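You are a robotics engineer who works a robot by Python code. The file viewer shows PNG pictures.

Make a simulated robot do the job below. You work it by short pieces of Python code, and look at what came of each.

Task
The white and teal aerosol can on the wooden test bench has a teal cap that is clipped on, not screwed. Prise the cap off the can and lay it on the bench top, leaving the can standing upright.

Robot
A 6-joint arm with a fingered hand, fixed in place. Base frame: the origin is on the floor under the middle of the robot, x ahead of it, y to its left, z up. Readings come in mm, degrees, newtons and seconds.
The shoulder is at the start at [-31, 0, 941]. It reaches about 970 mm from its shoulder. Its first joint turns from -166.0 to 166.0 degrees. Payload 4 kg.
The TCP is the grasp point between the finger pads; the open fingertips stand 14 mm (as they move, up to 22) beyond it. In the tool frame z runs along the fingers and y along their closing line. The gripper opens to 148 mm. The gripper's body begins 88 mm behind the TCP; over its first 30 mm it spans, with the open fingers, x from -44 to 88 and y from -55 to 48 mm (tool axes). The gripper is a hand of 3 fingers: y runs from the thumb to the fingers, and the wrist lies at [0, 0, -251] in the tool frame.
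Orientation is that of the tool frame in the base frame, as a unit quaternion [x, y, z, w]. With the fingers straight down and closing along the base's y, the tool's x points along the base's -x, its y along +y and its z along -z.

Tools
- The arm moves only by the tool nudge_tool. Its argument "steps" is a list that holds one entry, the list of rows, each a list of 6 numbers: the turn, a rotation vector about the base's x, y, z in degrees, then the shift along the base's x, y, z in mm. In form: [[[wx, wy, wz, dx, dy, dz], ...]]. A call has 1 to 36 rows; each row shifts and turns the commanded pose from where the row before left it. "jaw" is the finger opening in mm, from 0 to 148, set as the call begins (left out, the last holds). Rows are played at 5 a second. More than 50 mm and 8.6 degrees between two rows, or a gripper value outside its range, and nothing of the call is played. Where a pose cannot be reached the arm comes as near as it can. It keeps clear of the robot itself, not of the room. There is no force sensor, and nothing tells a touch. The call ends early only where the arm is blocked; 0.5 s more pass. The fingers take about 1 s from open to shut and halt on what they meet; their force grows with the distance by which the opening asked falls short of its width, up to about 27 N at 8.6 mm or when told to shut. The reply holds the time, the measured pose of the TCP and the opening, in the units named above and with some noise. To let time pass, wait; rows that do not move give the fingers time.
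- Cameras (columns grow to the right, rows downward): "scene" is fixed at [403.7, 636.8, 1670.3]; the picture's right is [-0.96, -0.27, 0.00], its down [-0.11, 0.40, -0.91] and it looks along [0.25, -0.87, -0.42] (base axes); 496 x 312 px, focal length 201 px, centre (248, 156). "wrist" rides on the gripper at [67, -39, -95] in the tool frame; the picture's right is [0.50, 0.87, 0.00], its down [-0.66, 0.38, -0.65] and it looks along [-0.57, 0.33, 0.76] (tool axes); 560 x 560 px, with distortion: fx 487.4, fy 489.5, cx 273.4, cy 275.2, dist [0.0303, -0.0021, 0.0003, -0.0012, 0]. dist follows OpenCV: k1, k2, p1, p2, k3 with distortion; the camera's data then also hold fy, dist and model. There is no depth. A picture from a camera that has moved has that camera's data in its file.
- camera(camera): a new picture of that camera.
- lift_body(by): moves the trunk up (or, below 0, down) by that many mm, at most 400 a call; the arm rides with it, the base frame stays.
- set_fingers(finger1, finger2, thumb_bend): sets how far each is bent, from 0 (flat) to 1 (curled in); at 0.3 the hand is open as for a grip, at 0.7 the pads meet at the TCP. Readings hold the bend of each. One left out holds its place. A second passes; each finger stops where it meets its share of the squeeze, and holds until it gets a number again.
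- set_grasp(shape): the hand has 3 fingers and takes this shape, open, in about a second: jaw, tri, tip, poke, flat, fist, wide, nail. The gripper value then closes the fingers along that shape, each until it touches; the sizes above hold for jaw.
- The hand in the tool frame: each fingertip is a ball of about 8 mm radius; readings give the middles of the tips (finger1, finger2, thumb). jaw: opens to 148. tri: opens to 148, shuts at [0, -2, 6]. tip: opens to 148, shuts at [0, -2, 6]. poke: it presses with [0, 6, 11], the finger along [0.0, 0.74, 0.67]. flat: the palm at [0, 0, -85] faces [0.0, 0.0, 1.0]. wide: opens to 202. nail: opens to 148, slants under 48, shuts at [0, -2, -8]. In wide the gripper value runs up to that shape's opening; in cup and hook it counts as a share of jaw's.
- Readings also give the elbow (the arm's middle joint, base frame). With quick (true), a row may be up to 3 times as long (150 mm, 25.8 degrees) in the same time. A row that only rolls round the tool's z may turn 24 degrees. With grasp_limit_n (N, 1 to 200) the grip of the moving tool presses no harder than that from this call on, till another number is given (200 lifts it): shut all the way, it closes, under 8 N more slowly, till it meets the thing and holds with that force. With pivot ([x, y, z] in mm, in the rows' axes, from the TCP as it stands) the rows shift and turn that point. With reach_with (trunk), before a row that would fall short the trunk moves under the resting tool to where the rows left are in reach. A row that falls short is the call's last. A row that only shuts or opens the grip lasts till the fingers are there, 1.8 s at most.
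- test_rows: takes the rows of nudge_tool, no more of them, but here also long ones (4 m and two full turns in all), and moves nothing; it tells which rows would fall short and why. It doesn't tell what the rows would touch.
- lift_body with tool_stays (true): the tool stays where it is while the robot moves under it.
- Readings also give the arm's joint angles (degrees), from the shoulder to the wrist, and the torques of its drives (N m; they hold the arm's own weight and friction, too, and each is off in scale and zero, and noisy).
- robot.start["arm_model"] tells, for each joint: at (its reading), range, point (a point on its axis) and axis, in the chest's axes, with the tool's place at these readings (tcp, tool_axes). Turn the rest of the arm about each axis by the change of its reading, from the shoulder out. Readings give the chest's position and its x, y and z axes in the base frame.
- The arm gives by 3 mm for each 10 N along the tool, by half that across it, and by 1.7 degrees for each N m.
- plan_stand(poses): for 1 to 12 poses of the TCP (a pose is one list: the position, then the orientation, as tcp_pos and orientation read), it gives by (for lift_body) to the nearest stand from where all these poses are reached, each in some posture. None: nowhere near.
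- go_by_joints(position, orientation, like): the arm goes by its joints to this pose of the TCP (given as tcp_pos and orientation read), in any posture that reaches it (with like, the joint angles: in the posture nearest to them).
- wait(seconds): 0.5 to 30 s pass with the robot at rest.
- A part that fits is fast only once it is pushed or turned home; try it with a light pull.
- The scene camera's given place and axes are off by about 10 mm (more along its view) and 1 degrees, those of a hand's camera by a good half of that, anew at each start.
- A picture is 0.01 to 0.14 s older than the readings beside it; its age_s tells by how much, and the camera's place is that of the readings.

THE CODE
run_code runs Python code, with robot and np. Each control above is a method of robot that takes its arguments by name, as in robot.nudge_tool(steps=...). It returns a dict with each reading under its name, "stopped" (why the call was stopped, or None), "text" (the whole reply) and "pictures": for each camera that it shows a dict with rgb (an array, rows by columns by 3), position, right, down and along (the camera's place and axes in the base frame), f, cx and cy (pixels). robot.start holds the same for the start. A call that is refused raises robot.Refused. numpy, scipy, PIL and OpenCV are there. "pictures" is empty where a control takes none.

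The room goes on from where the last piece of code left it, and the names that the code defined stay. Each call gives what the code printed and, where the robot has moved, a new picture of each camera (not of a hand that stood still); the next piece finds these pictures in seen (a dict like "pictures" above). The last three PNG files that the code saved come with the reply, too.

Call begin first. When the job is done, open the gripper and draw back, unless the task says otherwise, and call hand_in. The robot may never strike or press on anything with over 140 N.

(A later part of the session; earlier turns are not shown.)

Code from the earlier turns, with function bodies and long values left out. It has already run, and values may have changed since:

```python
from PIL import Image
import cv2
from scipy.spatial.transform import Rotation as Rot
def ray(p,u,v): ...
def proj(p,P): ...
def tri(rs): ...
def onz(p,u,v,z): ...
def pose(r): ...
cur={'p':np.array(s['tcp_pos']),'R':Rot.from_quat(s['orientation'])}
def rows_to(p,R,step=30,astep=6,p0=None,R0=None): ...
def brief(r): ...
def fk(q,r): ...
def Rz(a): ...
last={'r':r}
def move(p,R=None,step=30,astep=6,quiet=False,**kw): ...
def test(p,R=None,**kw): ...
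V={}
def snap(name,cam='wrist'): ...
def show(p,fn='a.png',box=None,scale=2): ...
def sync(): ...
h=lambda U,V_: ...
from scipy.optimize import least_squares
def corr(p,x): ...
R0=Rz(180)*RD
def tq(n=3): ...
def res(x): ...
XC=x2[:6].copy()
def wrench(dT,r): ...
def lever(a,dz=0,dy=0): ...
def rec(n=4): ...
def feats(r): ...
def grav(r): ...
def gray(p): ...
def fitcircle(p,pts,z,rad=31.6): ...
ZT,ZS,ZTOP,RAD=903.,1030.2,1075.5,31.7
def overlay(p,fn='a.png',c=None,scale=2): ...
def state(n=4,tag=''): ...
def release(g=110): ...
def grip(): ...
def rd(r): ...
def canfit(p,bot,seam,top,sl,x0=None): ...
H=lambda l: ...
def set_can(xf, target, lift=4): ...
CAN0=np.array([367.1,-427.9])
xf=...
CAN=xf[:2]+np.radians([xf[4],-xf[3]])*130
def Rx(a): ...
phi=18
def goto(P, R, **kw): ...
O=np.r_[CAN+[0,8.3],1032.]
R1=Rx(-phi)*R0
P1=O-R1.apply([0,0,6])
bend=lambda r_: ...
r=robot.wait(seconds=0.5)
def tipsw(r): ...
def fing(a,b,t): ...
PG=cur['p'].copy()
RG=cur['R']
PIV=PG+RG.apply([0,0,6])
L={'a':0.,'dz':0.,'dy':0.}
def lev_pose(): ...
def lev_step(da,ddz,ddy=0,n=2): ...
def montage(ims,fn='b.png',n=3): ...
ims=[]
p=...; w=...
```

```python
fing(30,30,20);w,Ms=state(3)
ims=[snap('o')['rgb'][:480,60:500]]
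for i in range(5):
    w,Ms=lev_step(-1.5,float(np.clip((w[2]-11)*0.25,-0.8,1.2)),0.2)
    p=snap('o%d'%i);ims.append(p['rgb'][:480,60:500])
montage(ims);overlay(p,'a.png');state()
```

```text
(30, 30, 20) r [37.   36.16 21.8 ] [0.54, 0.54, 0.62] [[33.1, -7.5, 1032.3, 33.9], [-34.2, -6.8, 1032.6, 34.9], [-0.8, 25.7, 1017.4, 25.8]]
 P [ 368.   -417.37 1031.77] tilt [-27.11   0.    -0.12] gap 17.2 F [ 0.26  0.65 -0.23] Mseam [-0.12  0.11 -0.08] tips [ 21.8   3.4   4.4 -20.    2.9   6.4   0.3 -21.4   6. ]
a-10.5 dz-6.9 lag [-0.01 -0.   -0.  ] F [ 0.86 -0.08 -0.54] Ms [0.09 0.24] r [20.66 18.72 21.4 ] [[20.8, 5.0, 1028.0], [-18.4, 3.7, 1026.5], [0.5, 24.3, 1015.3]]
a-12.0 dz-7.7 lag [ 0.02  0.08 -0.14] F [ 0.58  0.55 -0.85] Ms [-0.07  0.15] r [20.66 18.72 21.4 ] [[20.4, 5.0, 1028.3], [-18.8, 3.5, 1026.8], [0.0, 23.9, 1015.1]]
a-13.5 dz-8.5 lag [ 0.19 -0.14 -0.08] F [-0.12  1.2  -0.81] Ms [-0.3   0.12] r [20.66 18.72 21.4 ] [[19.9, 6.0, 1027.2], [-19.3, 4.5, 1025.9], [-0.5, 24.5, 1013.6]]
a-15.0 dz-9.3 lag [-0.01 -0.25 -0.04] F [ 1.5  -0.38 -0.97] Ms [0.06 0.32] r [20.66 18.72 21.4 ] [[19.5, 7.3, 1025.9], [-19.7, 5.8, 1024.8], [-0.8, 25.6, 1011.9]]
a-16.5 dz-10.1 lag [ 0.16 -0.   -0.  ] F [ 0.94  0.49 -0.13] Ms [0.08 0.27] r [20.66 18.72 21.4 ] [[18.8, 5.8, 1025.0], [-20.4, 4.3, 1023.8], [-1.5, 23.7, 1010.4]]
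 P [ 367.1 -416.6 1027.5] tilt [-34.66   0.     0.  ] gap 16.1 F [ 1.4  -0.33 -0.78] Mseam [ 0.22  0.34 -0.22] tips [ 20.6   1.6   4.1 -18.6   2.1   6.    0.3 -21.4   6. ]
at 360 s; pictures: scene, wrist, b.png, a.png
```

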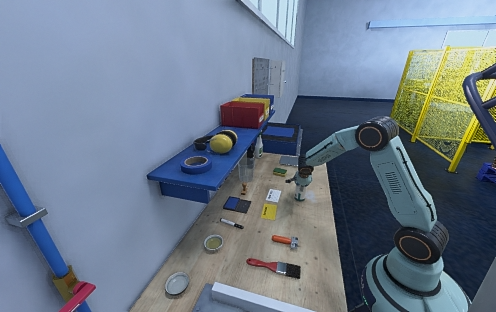

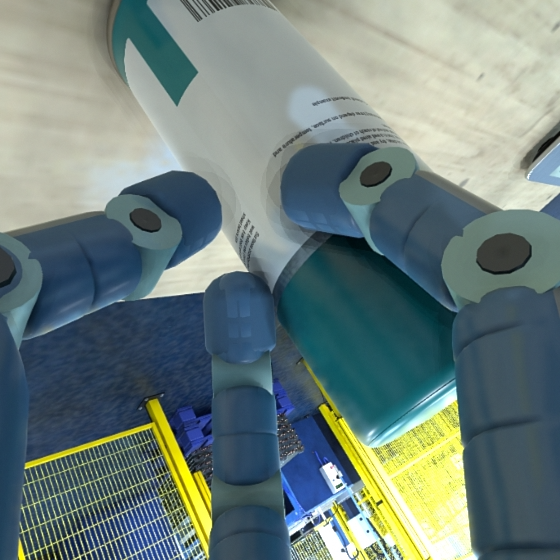

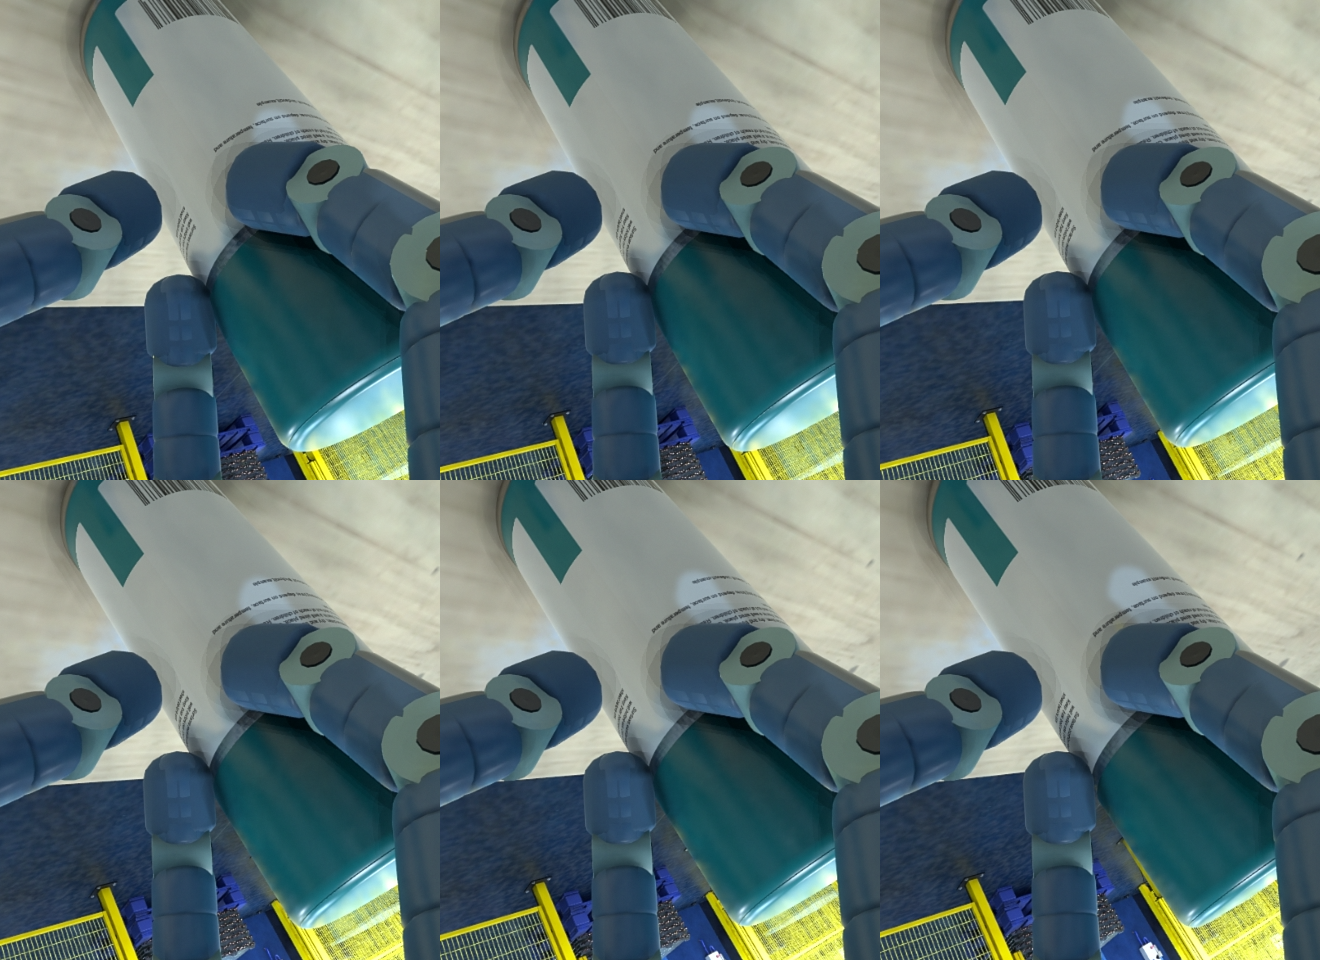

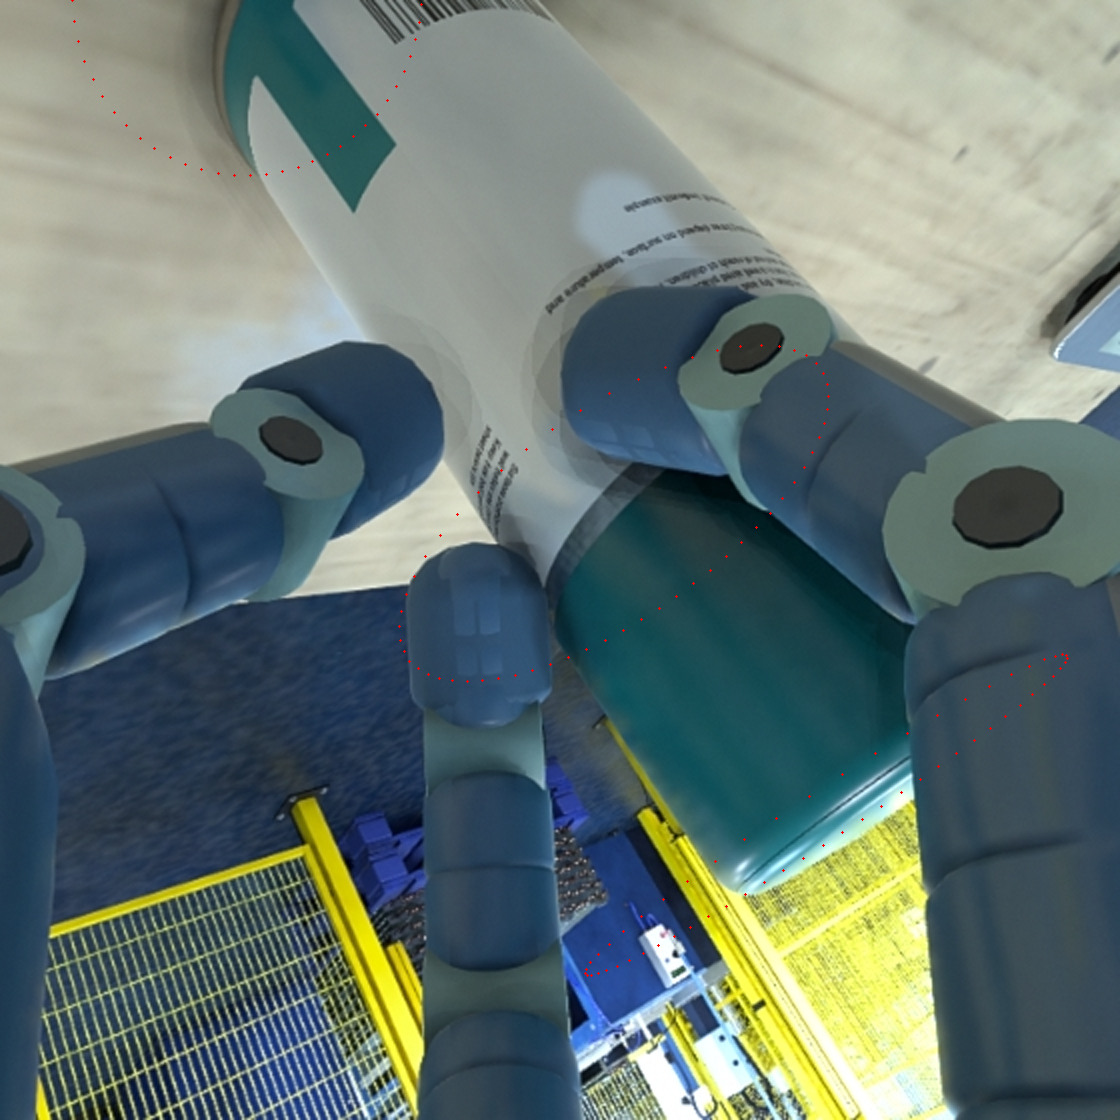

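```python
xf=canfit(V['o4'],H([(213,70),(222,20),(228,140)]),H([(600,527),(570,580),(650,478)]),H([(750,893),(830,840),(900,800)]),H([(280,220),(350,325),(600,62),(740,208),(600,700),(690,825)]),x0=np.r_[CAN+[0,-30],ZT,0,0])
print(tipsw(last['r']))
show(snap('s2','scene'),'c.png',(270,130,340,215),12)
```

```text
base [ 370.05 -450.88  904.92] tilt [-0.92 -0.99] rms 2.6540828845531648
[[  18.75    5.84 1025.04   19.64]
 [ -20.45    4.35 1023.76   20.9 ]
 [  -1.55   23.68 1010.39   23.73]]
at 360 s; pictures: c.png
```

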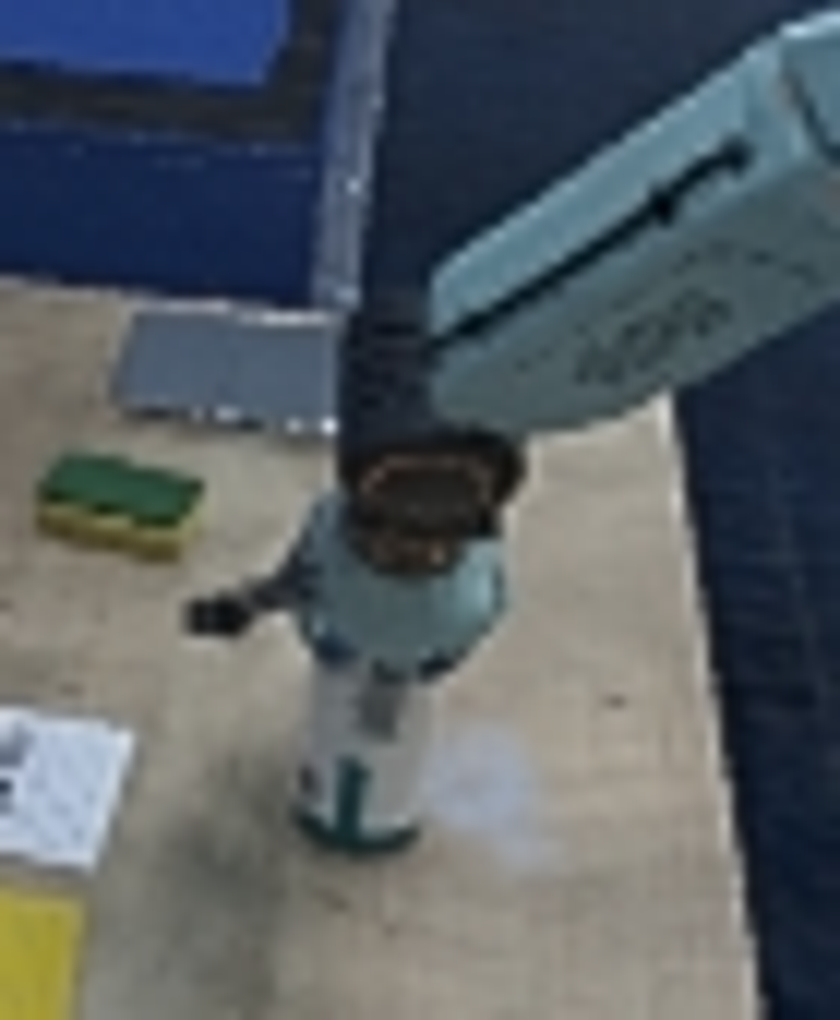

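```python
move(cur['p']+[0,50,5],step=4,quiet=True)
move(cur['p']+[0,30,100],step=12,quiet=True)
robot.set_grasp(shape='jaw'); r=robot.nudge_tool(steps=[[[0]*6]*4],jaw=125)
move([370,-400,1150],R0,step=10,astep=4,quiet=True);sync()
move([370,-452,1115],R0,step=10,quiet=True);state()
CAN=np.array([370.,-452.])
overlay(snap('p0'),'a.png')
```

```text
P [ 370.9  -449.8  1116.88] tilt [-0.23 -0.11  0.11] gap 121.7 F [-0.23 -0.02  0.02] Mseam [-0.   -0.06 -0.01] tips [ 60.8  34.4   5.3 -61.1  34.9   6.1   0.2 -70.8   6.2]
at 375 s; pictures: scene, wrist, a.png
```

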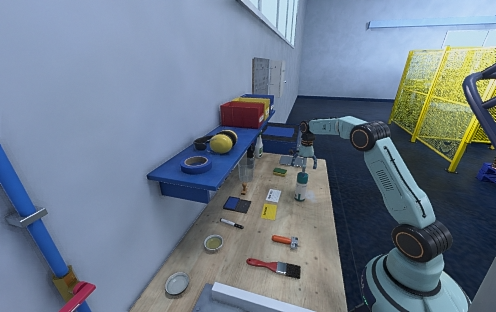

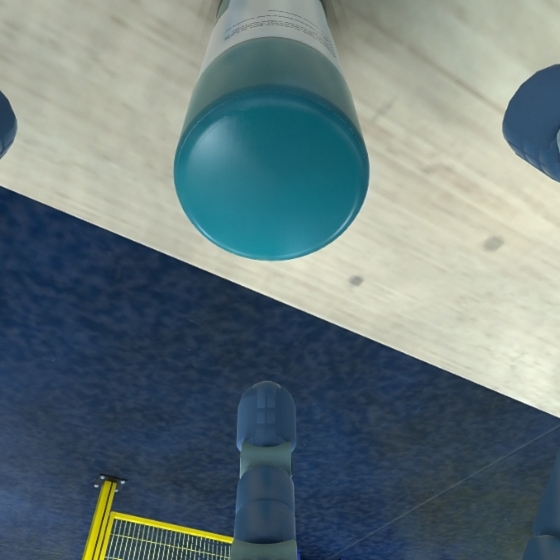

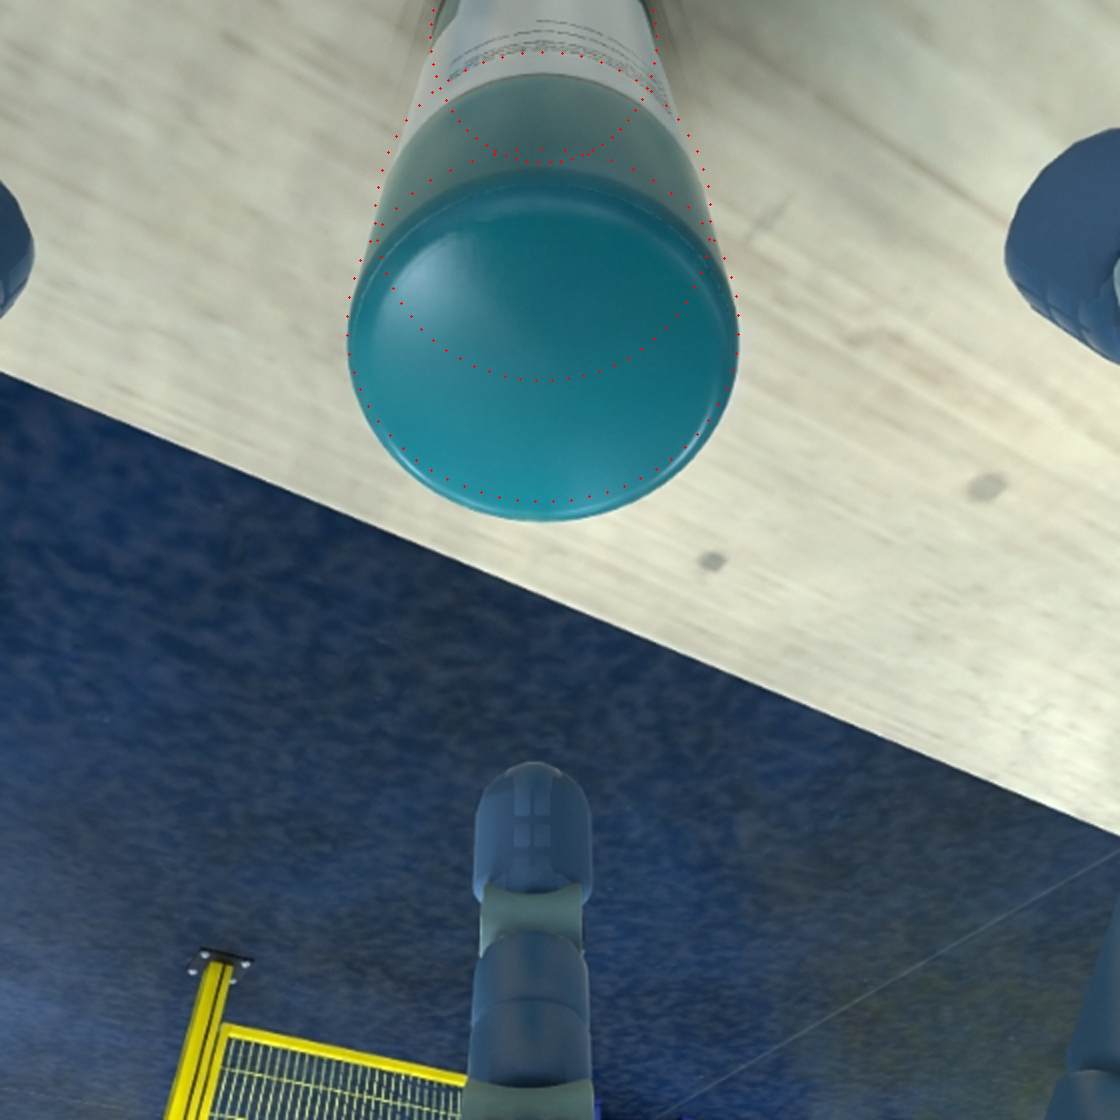

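```python
def capfit(p,c0,ztop=None,rad=31.6):
    # upright cap: fit the far outline of its top to the teal mask
    ztop=ZTOP if ztop is None else ztop
    hsv=cv2.cvtColor(cv2.GaussianBlur(p['rgb'],(3,3),0),cv2.COLOR_RGB2HSV)
    m=((hsv[...,0]>82)&(hsv[...,0]<101)&(hsv[...,1]>110)).astype(np.uint8)
    m=cv2.morphologyEx(m,cv2.MORPH_OPEN,np.ones((3,3)))
    cam=corr(p,XC);u0=proj(cam,np.r_[c0,ztop])[0]
    cs=cv2.findContours(m,cv2.RETR_EXTERNAL,cv2.CHAIN_APPROX_NONE)[0]
    c=max(cs,key=lambda c:cv2.pointPolygonTest(c,tuple(map(float,u0)),True))[:,0]
    Q=np.array([onz(cam,u,v,ztop-2)[:2] for u,v in c[::3].astype(float)])
    d=(c0-cam['position'][:2]);d/=np.linalg.norm(d)
    Q=Q[(Q-c0)@d>5]
    so=least_squares(lambda x:np.linalg.norm(Q-x,axis=1)-(rad-1.6),c0,loss='soft_l1',f_scale=0.5)
    print('cap centre',so.x,'n',len(Q),'med',np.median(abs(so.fun)));return so.x
print(capfit(V['c1'],CAN0))
CAN=np.mean([capfit(snap('p1'),CAN),capfit(V['p0'],CAN)],0)
# thumb joints from earlier pictures (side face about 10.5 mm toward the camera)
def thumbpt(p,u,v):
    cam=corr(p,XC);P,R=p['pose'];o,d=ray(cam,u,v);o=R.inv().apply(o-P);d=R.inv().apply(d);return (o+d*(10.5-o[0])/d[0])[1:]
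print(80,thumbpt(V['g80'],31,178))
print(65,thumbpt(V['g65'],63,190))
print(40,thumbpt(V['g40'],116,208))
print(0,thumbpt(V['g0'],214,247),thumbpt(V['g0'],77,290))
```

```text
cap centre [ 368.8  -427.37] n 78 med 0.15398380517780552
[ 368.8  -427.37]
cap centre [ 366.65 -453.88] n 79 med 0.11323251814090085
cap centre [ 366.61 -453.84] n 80 med 0.12195822320472693
80 [-52.94 -20.4 ]
65 [-47.77 -19.95]
40 [-38.68 -18.65]
Traceback (most recent call last):
  File "code39", line 24, in <module>
    print(0,thumbpt(V['g0'],214,247),thumbpt(V['g0'],77,290))
            ~~~~~~~^^^^^^^^^^^^^^^^^
  File "code39", line 20, in thumbpt
    cam=corr(p,XC);P,R=p['pose'];o,d=ray(cam,u,v);o=R.inv().apply(o-P);d=R.inv().apply(d);return (o+d*(10.5-o[0])/d[0])[1:]
                       ~^^^^^^^^
KeyError: 'pose'
at 375 s; pictures: none, as the robot has not moved
```

```python
CAN=np.array([365.9,-454.1])
phi=8
O=np.r_[CAN+[0,-0.3],1028.]
R1=Rx(phi)*R0
P1=O-R1.apply([0,0,6])
sync()
move(P1+[0,-8,60],R1,step=10,astep=3,quiet=True)
goto(P1,R1,step=6)
state()
robot.nudge_tool(steps=[[[0]*6]*4],jaw=76)
r=robot.wait(seconds=0.5);print(tipsw(r))
overlay(snap('q0'),'a.png')
robot.nudge_tool(steps=[[[0]*6]*8],jaw=50,grasp_limit_n=4)
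r=robot.wait(seconds=0.5);print(tipsw(r));state()
overlay(snap('q1'),'b.png')
```

```text
P [ 365.4  -456.1  1032.22] tilt [8.15 0.26 0.  ] gap 121.7 F [ 0.24  0.21 -0.01] Mseam [-0.06  0.06 -0.  ] tips [ 60.8  34.4   5.3 -61.1  34.9   6.1   0.2 -70.8   6.2]
[[  39.57  -23.57 1022.69   46.05]
 [ -39.83  -24.03 1023.24   46.52]
 [  -0.11   44.58 1032.2    44.58]]
[[  34.32  -21.04 1023.4    40.26]
 [ -32.07  -19.7  1024.99   37.64]
 [  -0.54   37.85 1031.73   37.86]]
 P [ 365.5 -456.1 1032.3] tilt [ 8.15  0.34 -0.11] gap 62.4 F [ 0.86 -0.05  0.11] Mseam [0.07 0.11 0.01] tips [ 34.7  20.1   5.7 -31.5  18.9   5.7  -0.3 -39.3   6. ]
at 390 s; pictures: scene, wrist, a.png, b.png
```

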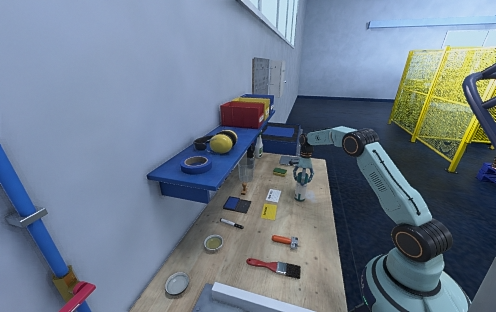

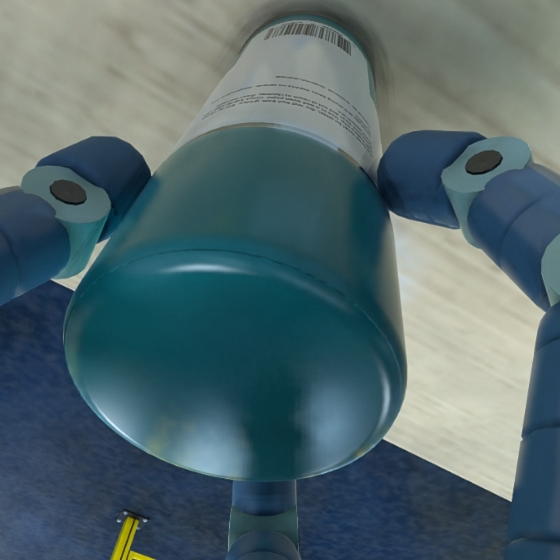

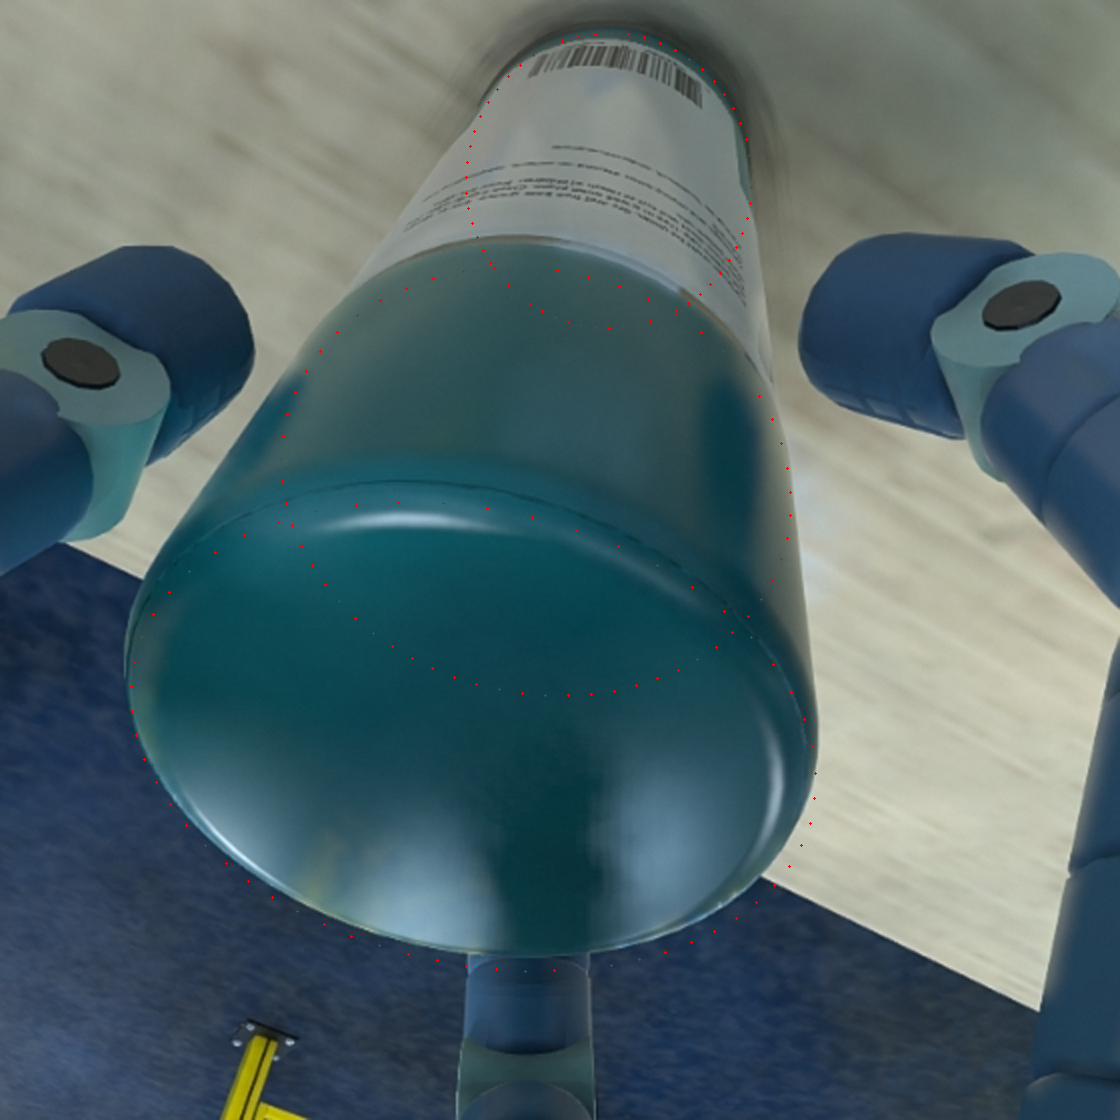

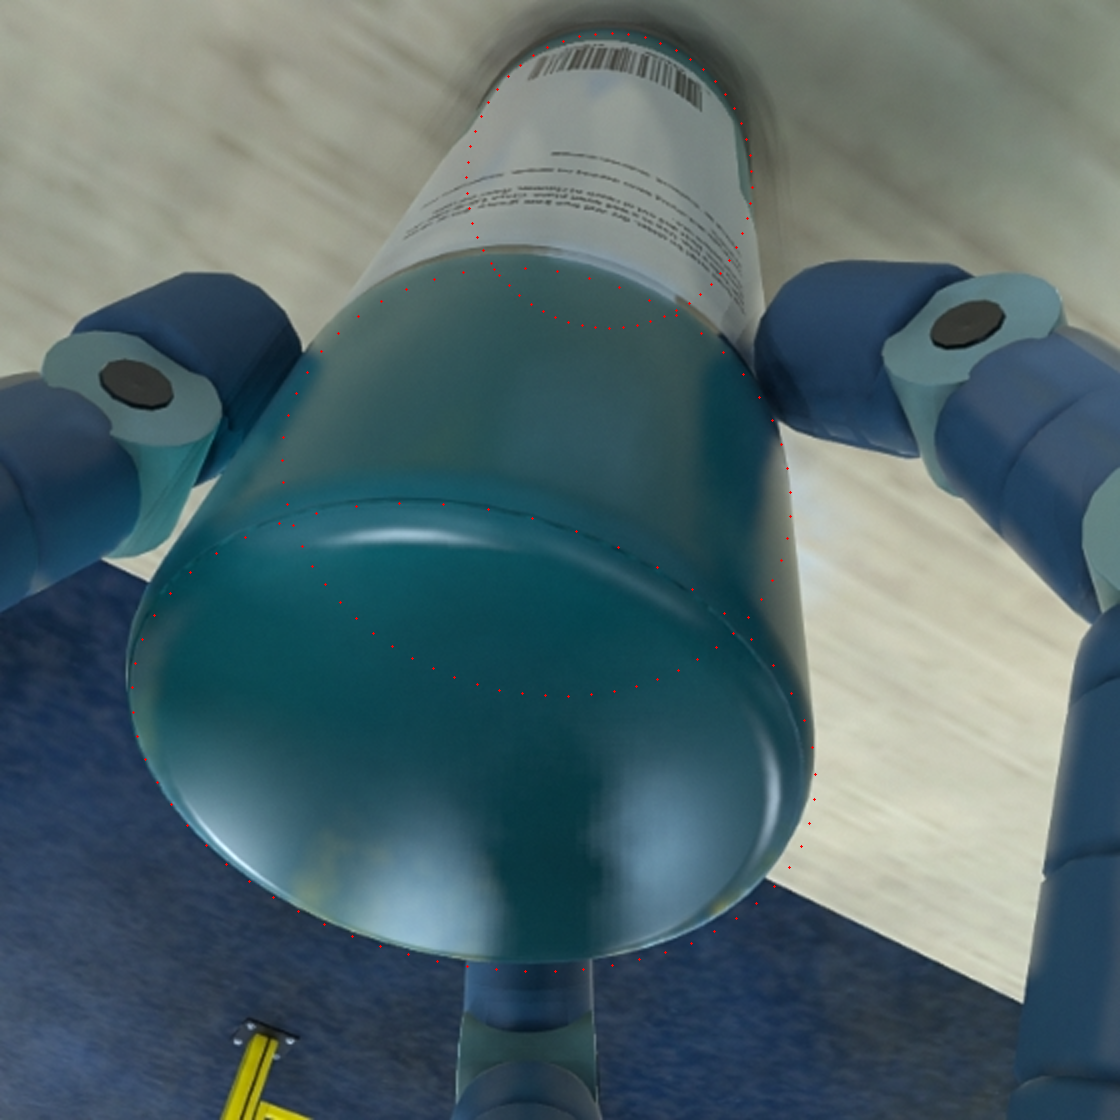

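```python
xq=canfit(V['q1'],H([(610,22),(530,45),(700,55)]),H([(510,254),(410,271),(620,275),(715,330)]),H([(540,962),(370,935),(700,920),(220,860),(790,845)]),H([(390,245),(450,150),(290,380),(200,500),(755,230),(800,600)]))
cam=corr(V['q1'],XC)
# tips via the camera's own frame, so arm noise drops out
r=last['r'];P,R=pose(r)
pc=V['q1']; Mc=np.array([pc['right'],pc['down'],pc['along']]).T
g=V['g65'];Pg,Rg=g['pose'];Mg=np.array([g['right'],g['down'],g['along']]).T
CAM_T=Rg.inv().apply(g['position']-Pg);CAM_R=Rg.inv().as_matrix()@Mg;print(CAM_T)
def toolpose(p):
    Rt=np.array([p['right'],p['down'],p['along']]).T@CAM_R.T
    return p['position']-Rt@CAM_T,Rt
Pt,Rt=toolpose(pc);T=Pt+np.array(r['fingertips'])@Rt.T
Rc=Rot.from_rotvec(np.radians([xq[3],xq[4],0]));Tl=Rc.inv().apply(T-xq[:3])
print(Tl[:,2]-(ZS-ZT),np.linalg.norm(Tl[:,:2],axis=1))
show(pc,'a.png',(320,110,460,250),8)
show(pc,'b.png',(60,110,200,290),6)
```

```text
base [ 367.52 -452.86  902.25] tilt [ 0.03 -0.32] rms 0.350839290234743
[ 66.59 -40.03 -94.22]
[-7.62 -6.97  0.74] [40.3  38.73 36.69]
at 390 s; pictures: a.png, b.png
```

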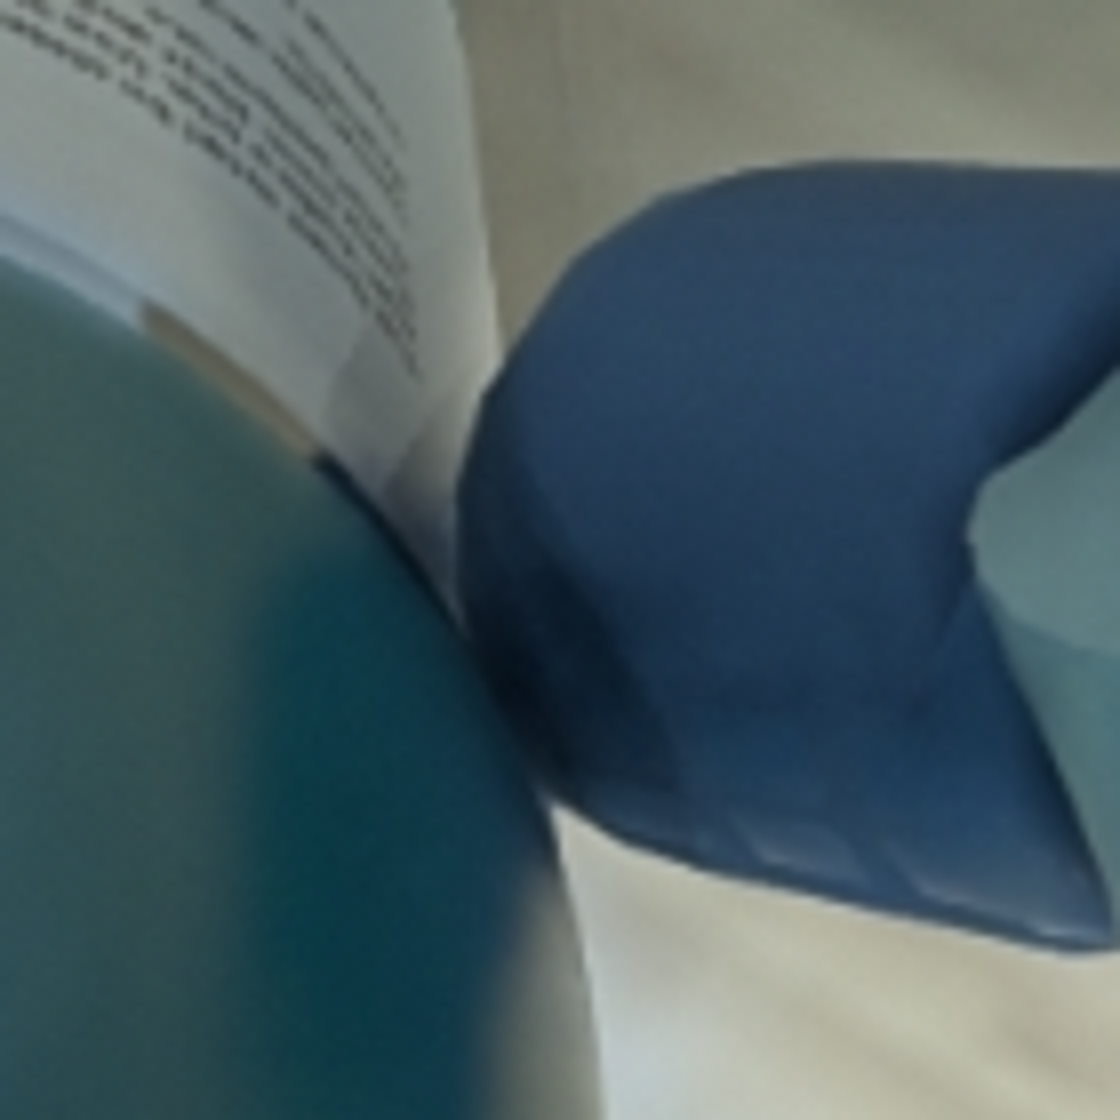

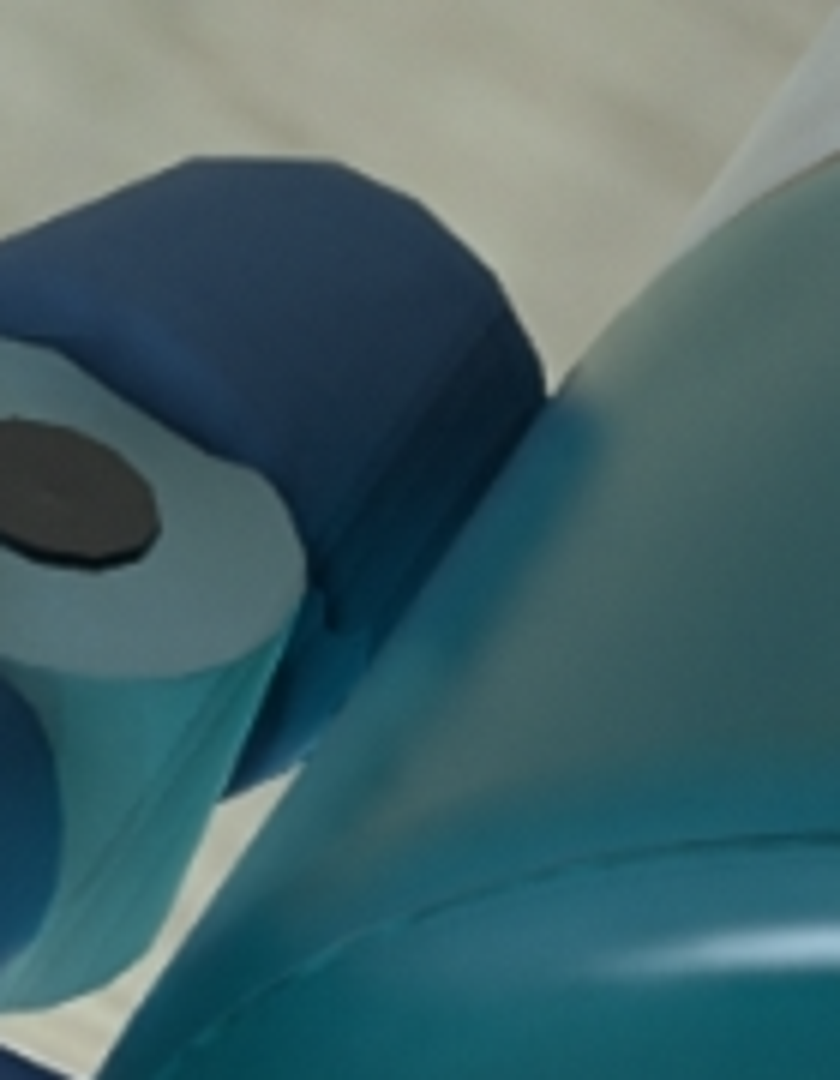

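```python
PG=cur['p'].copy(); RG=cur['R']; PIV=PG+RG.apply([0,0,6])
L={'a':0.,'dz':0.,'dy':0.}
r=robot.nudge_tool(steps=[[[0]*6]*5],jaw=50,grasp_limit_n=200);w,Ms=state(2)
g0=last['r']['finger_gap']
ims=[snap('r')['rgb'][:500,30:500]]
def gave(): return last['r']['finger_gap']<g0-2.5
w,Ms=lev_step(0,-2)
for i in range(8):
    if gave(): print('gave');break
    w,Ms=lev_step(1.3,float(np.clip((w[2]-min(18,6+2.2*i))*0.3,-1.8,1.0)),0.7)
    p=snap('r%d'%i);ims.append(p['rgb'][:500,30:500])
montage(ims);overlay(p,'a.png');state()
```

```text
P [ 365.5  -456.1  1031.95] tilt [ 8.15  0.34 -0.06] gap 60.2 F [ 1.07 -0.72 -0.77] Mseam [0.3  0.21 0.  ] tips [ 33.8  19.    5.2 -30.8  17.    5.1   0.1 -37.3   4.6]
a0.0 dz-2.0 lag [-0.15 -0.35  0.09] F [-0.3   2.41  2.47] Ms [-0.2  -0.16] r [38.77 35.18 37.3 ] [[33.6, -20.5, 1023.8], [-31.0, -18.5, 1024.5], [0.1, 35.2, 1032.5]]
a1.3 dz-3.1 lag [ 0.24 -0.58  0.07] F [ 1.41 -0.92  2.44] Ms [0.01 0.1 ] r [38.77 35.18 37.3 ] [[33.5, -20.9, 1022.6], [-31.1, -18.8, 1023.7], [-0.0, 34.7, 1032.4]]
a2.6 dz-4.8 lag [ 0.39 -0.23 -0.02] F [ 0.83 -0.39  4.56] Ms [-0.63 -0.13] r [38.24 35.18 37.3 ] [[33.9, -18.5, 1024.5], [-30.9, -17.8, 1023.8], [-0.0, 35.5, 1033.8]]
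a3.9 dz-6.5 lag [-0.27 -0.35  0.08] F [ 2.22 -6.27 11.72] Ms [0.73 0.6 ] r [36.49 34.53 33.9 ] [[30.9, -16.5, 1022.2], [-32.8, -15.0, 1022.9], [-1.8, 32.5, 1034.2]]
a5.2 dz-6.8 lag [ 0.1  -0.13  0.1 ] F [ 1.32 -4.05 11.91] Ms [0.09 0.34] r [36.49 34.57 33.9 ] [[31.2, -16.6, 1022.2], [-32.2, -15.8, 1022.5], [-1.6, 32.2, 1035.0]]
a6.5 dz-7.7 lag [ 0.14 -0.11 -0.01] F [-0.87  0.85 13.61] Ms [-1.08 -0.49] r [37.54 34.57 33.2 ] [[31.4, -17.5, 1021.4], [-32.4, -15.4, 1022.2], [-1.6, 32.0, 1034.0]]
gave
 P [ 365.42 -455.62 1030.43] tilt [14.36  0.11  0.  ] gap 57.1 F [ 2.4  -3.49 14.03] Mseam [0.19 0.29 0.08] tips [ 33.   17.9   5.4 -30.2  16.7   5.1   0.  -33.2   5.5]
at 401 s; pictures: scene, wrist, b.png, a.png
```

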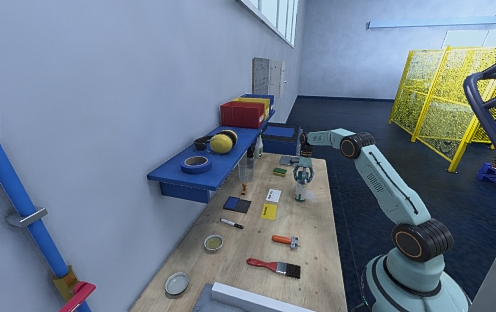

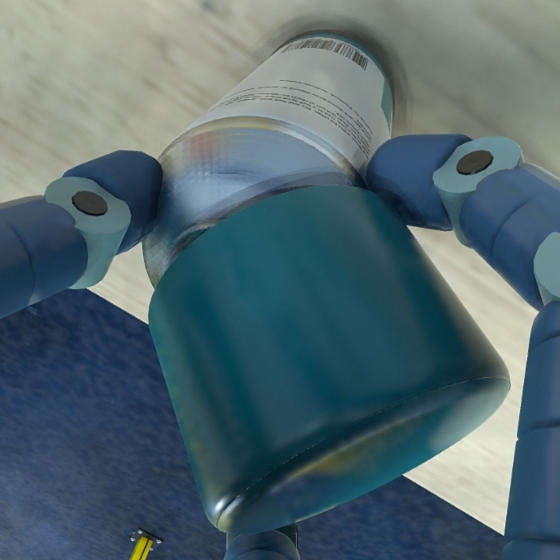

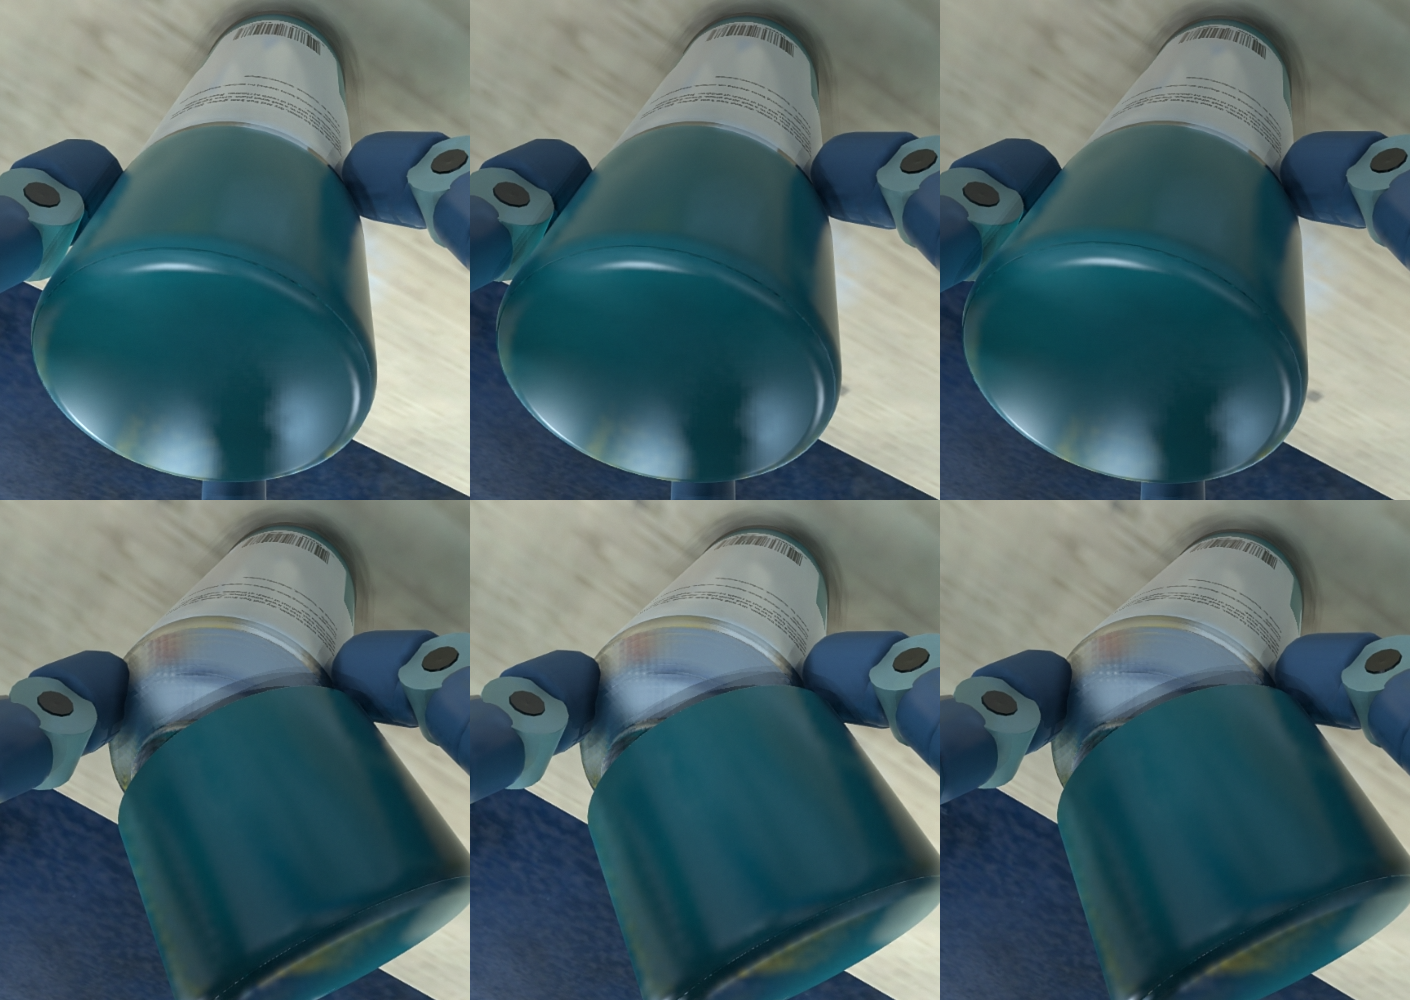

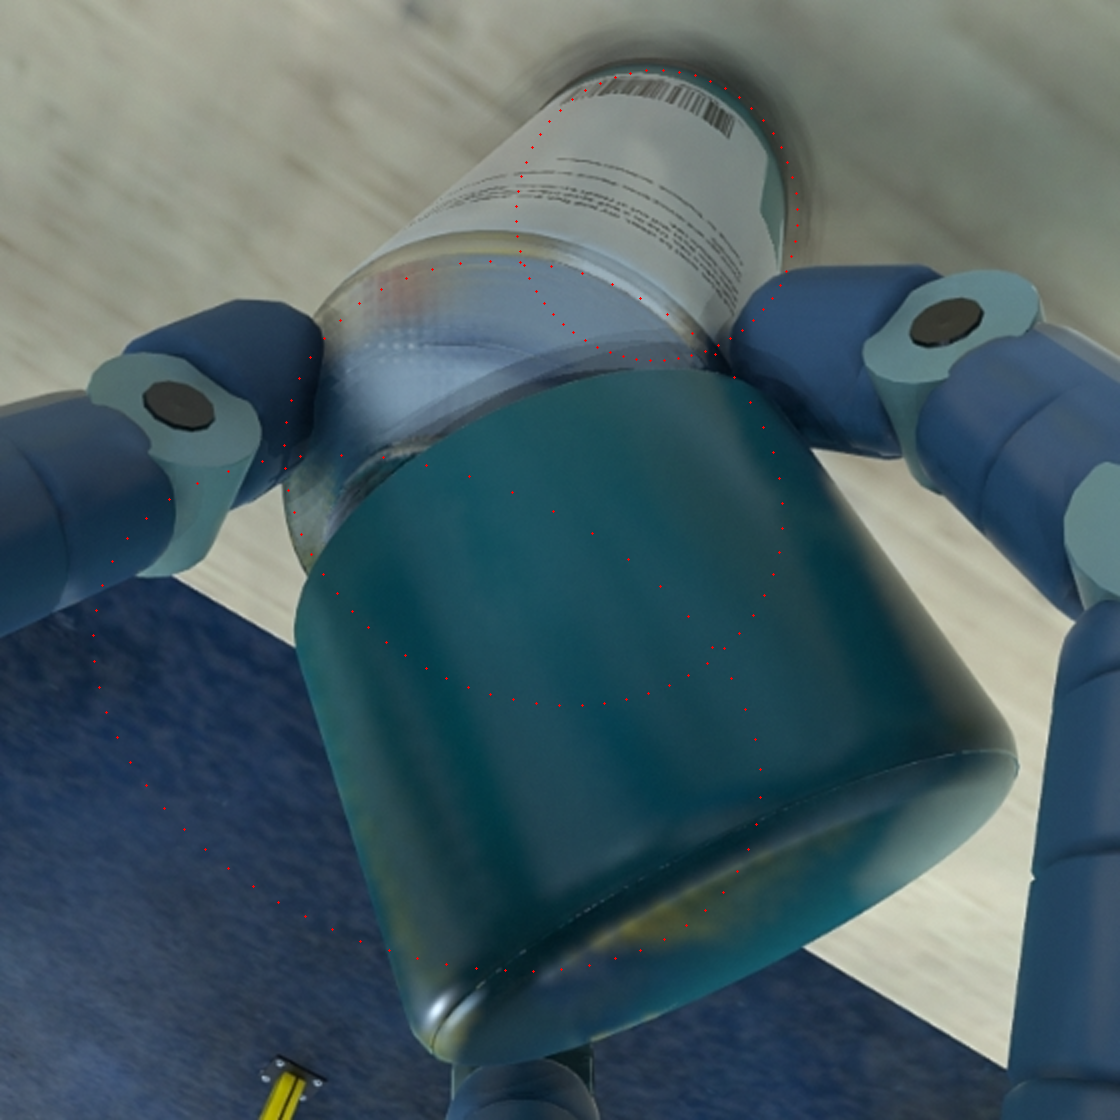

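```python
p=snap('u0');show(p,'a.png')
ps=snap('s3','scene');show(ps,'c.png',(275,140,335,210),14)
def capfit6(p,low,sl,top,x0):
    cam=corr(p,XC);Hc=ZTOP-ZS
    def res(x):
        Rc=Rot.from_rotvec(np.radians([x[3],x[4],0]));b=x[:3];out=[]
        def loc(u):
            o,d=ray(cam,*u);return Rc.inv().apply(o-b),Rc.inv().apply(d)
        t=np.linspace(0,2*np.pi,720)
        for pts,z,rr in ((low,0,31.6),(top,Hc-4,31.3)):
            C=np.c_[rr*np.cos(t),rr*np.sin(t),np.full(720,z)]
            for u in pts:
                o,d=loc(u);out.append(np.min(np.linalg.norm(np.cross(C-o,d),axis=1)))
        for u in sl:
            o,d=loc(u);n=np.array([-d[1],d[0]]);n/=np.linalg.norm(n);out.append(abs(n@o[:2])-31.6)
        return out
    so=least_squares(res,x0,diff_step=1e-4,x_scale=1)
    print('cap base',so.x[:3],'tilt',so.x[3:],'rms',np.sqrt(np.mean(so.fun**2)));return so.x
xc=capfit6(p,H([(680,370),(600,378),(500,412),(420,460),(340,530),(305,590)]),H([(299,655),(350,820),(405,1010),(815,455),(900,580),(990,715)]),H([(1000,755),(900,775),(750,830),(600,905),(500,975),(445,1035)]),np.r_[CAN+[0,-8],1048,40,1])
xq=canfit(p,H([(660,58),(580,82),(740,90)]),H([(490,250),(400,268),(600,275),(690,340),(310,360),(290,500)]),[],H([(420,220),(530,125),(783,250)]))
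r=last['r'];Pt,Rt=toolpose(p);T=Pt+np.array(r['fingertips'])@Rt.T;print(T-np.r_[CAN,0])
Rc=Rot.from_rotvec(np.radians([xc[3],xc[4],0]));print('axis',Rc.apply([0,0,1]));Tl=Rc.inv().apply(T-xc[:3]);print(Tl)
print(xc[:3]-np.r_[CAN,0])
```

```text
cap base [ 367.84 -459.81 1037.44] tilt [42.97 -4.47] rms 0.32271810579353966
base [ 366.61 -451.24  899.2 ] tilt [ 0.35 -0.86] rms 0.5082498745084704
[[  33.41  -18.48 1020.55]
 [ -29.79  -17.51 1021.23]
 [   0.33   30.98 1033.21]]
axis [-0.07 -0.68  0.73]
[[ 30.53 -21.72  -5.85]
 [-32.46 -18.79  -1.54]
 [ -2.93  24.01 -27.96]]
[   1.94   -5.71 1037.44]
at 401 s; pictures: a.png, c.png
```

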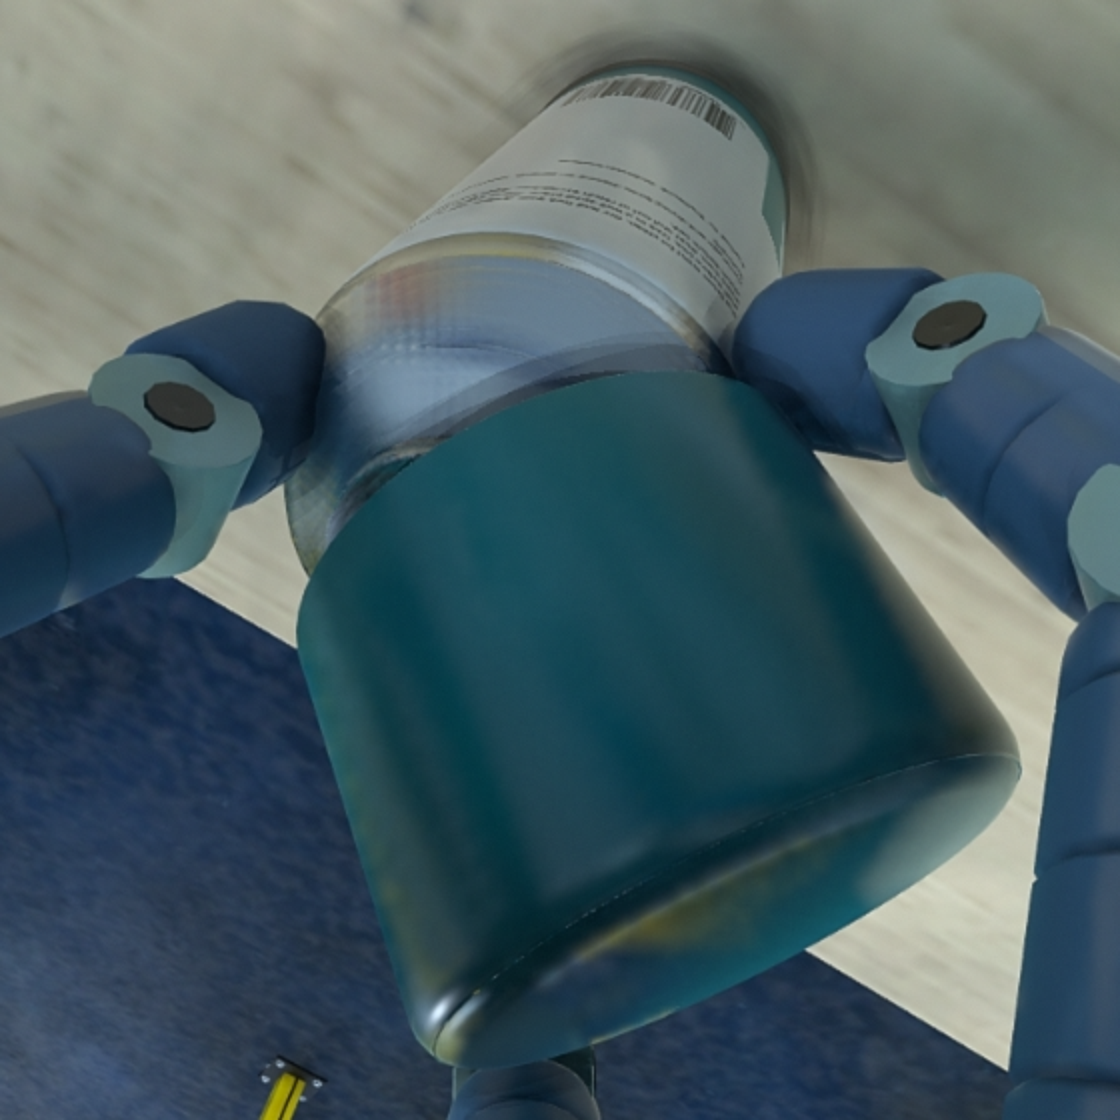

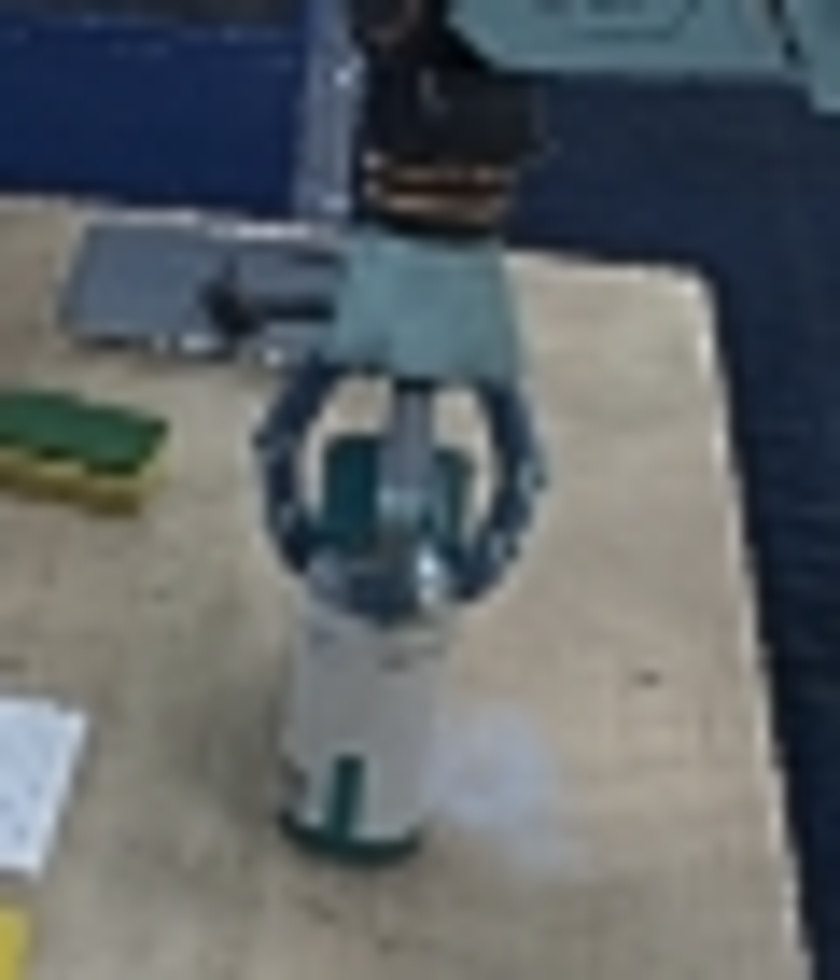

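```python
print([k for k in V if k[0] in 'ru'])
def edges(p): return cv2.Canny(cv2.GaussianBlur(gray(p),(3,3),0),12,35)
a,b=V['r2'],V['u0']
im=(b['rgb']*0.6).astype(np.uint8);im[edges(a)>0]=(255,0,0);im[edges(b)>0]=(0,255,0);im[(edges(a)>0)&(edges(b)>0)]=(255,255,0)
Image.fromarray(im).resize((1120,1120),Image.NEAREST).save('a.png')
g=np.clip((b['rgb']/255.)**0.6*255,0,255).astype(np.uint8)
Image.fromarray(g).crop((120,100,440,330)).resize((1440,1035),Image.BICUBIC).save('b.png')
```

```text
['ref', 'r', 'r0', 'r1', 'r2', 'r3', 'r4', 'u0']
at 401 s; pictures: a.png, b.png
```

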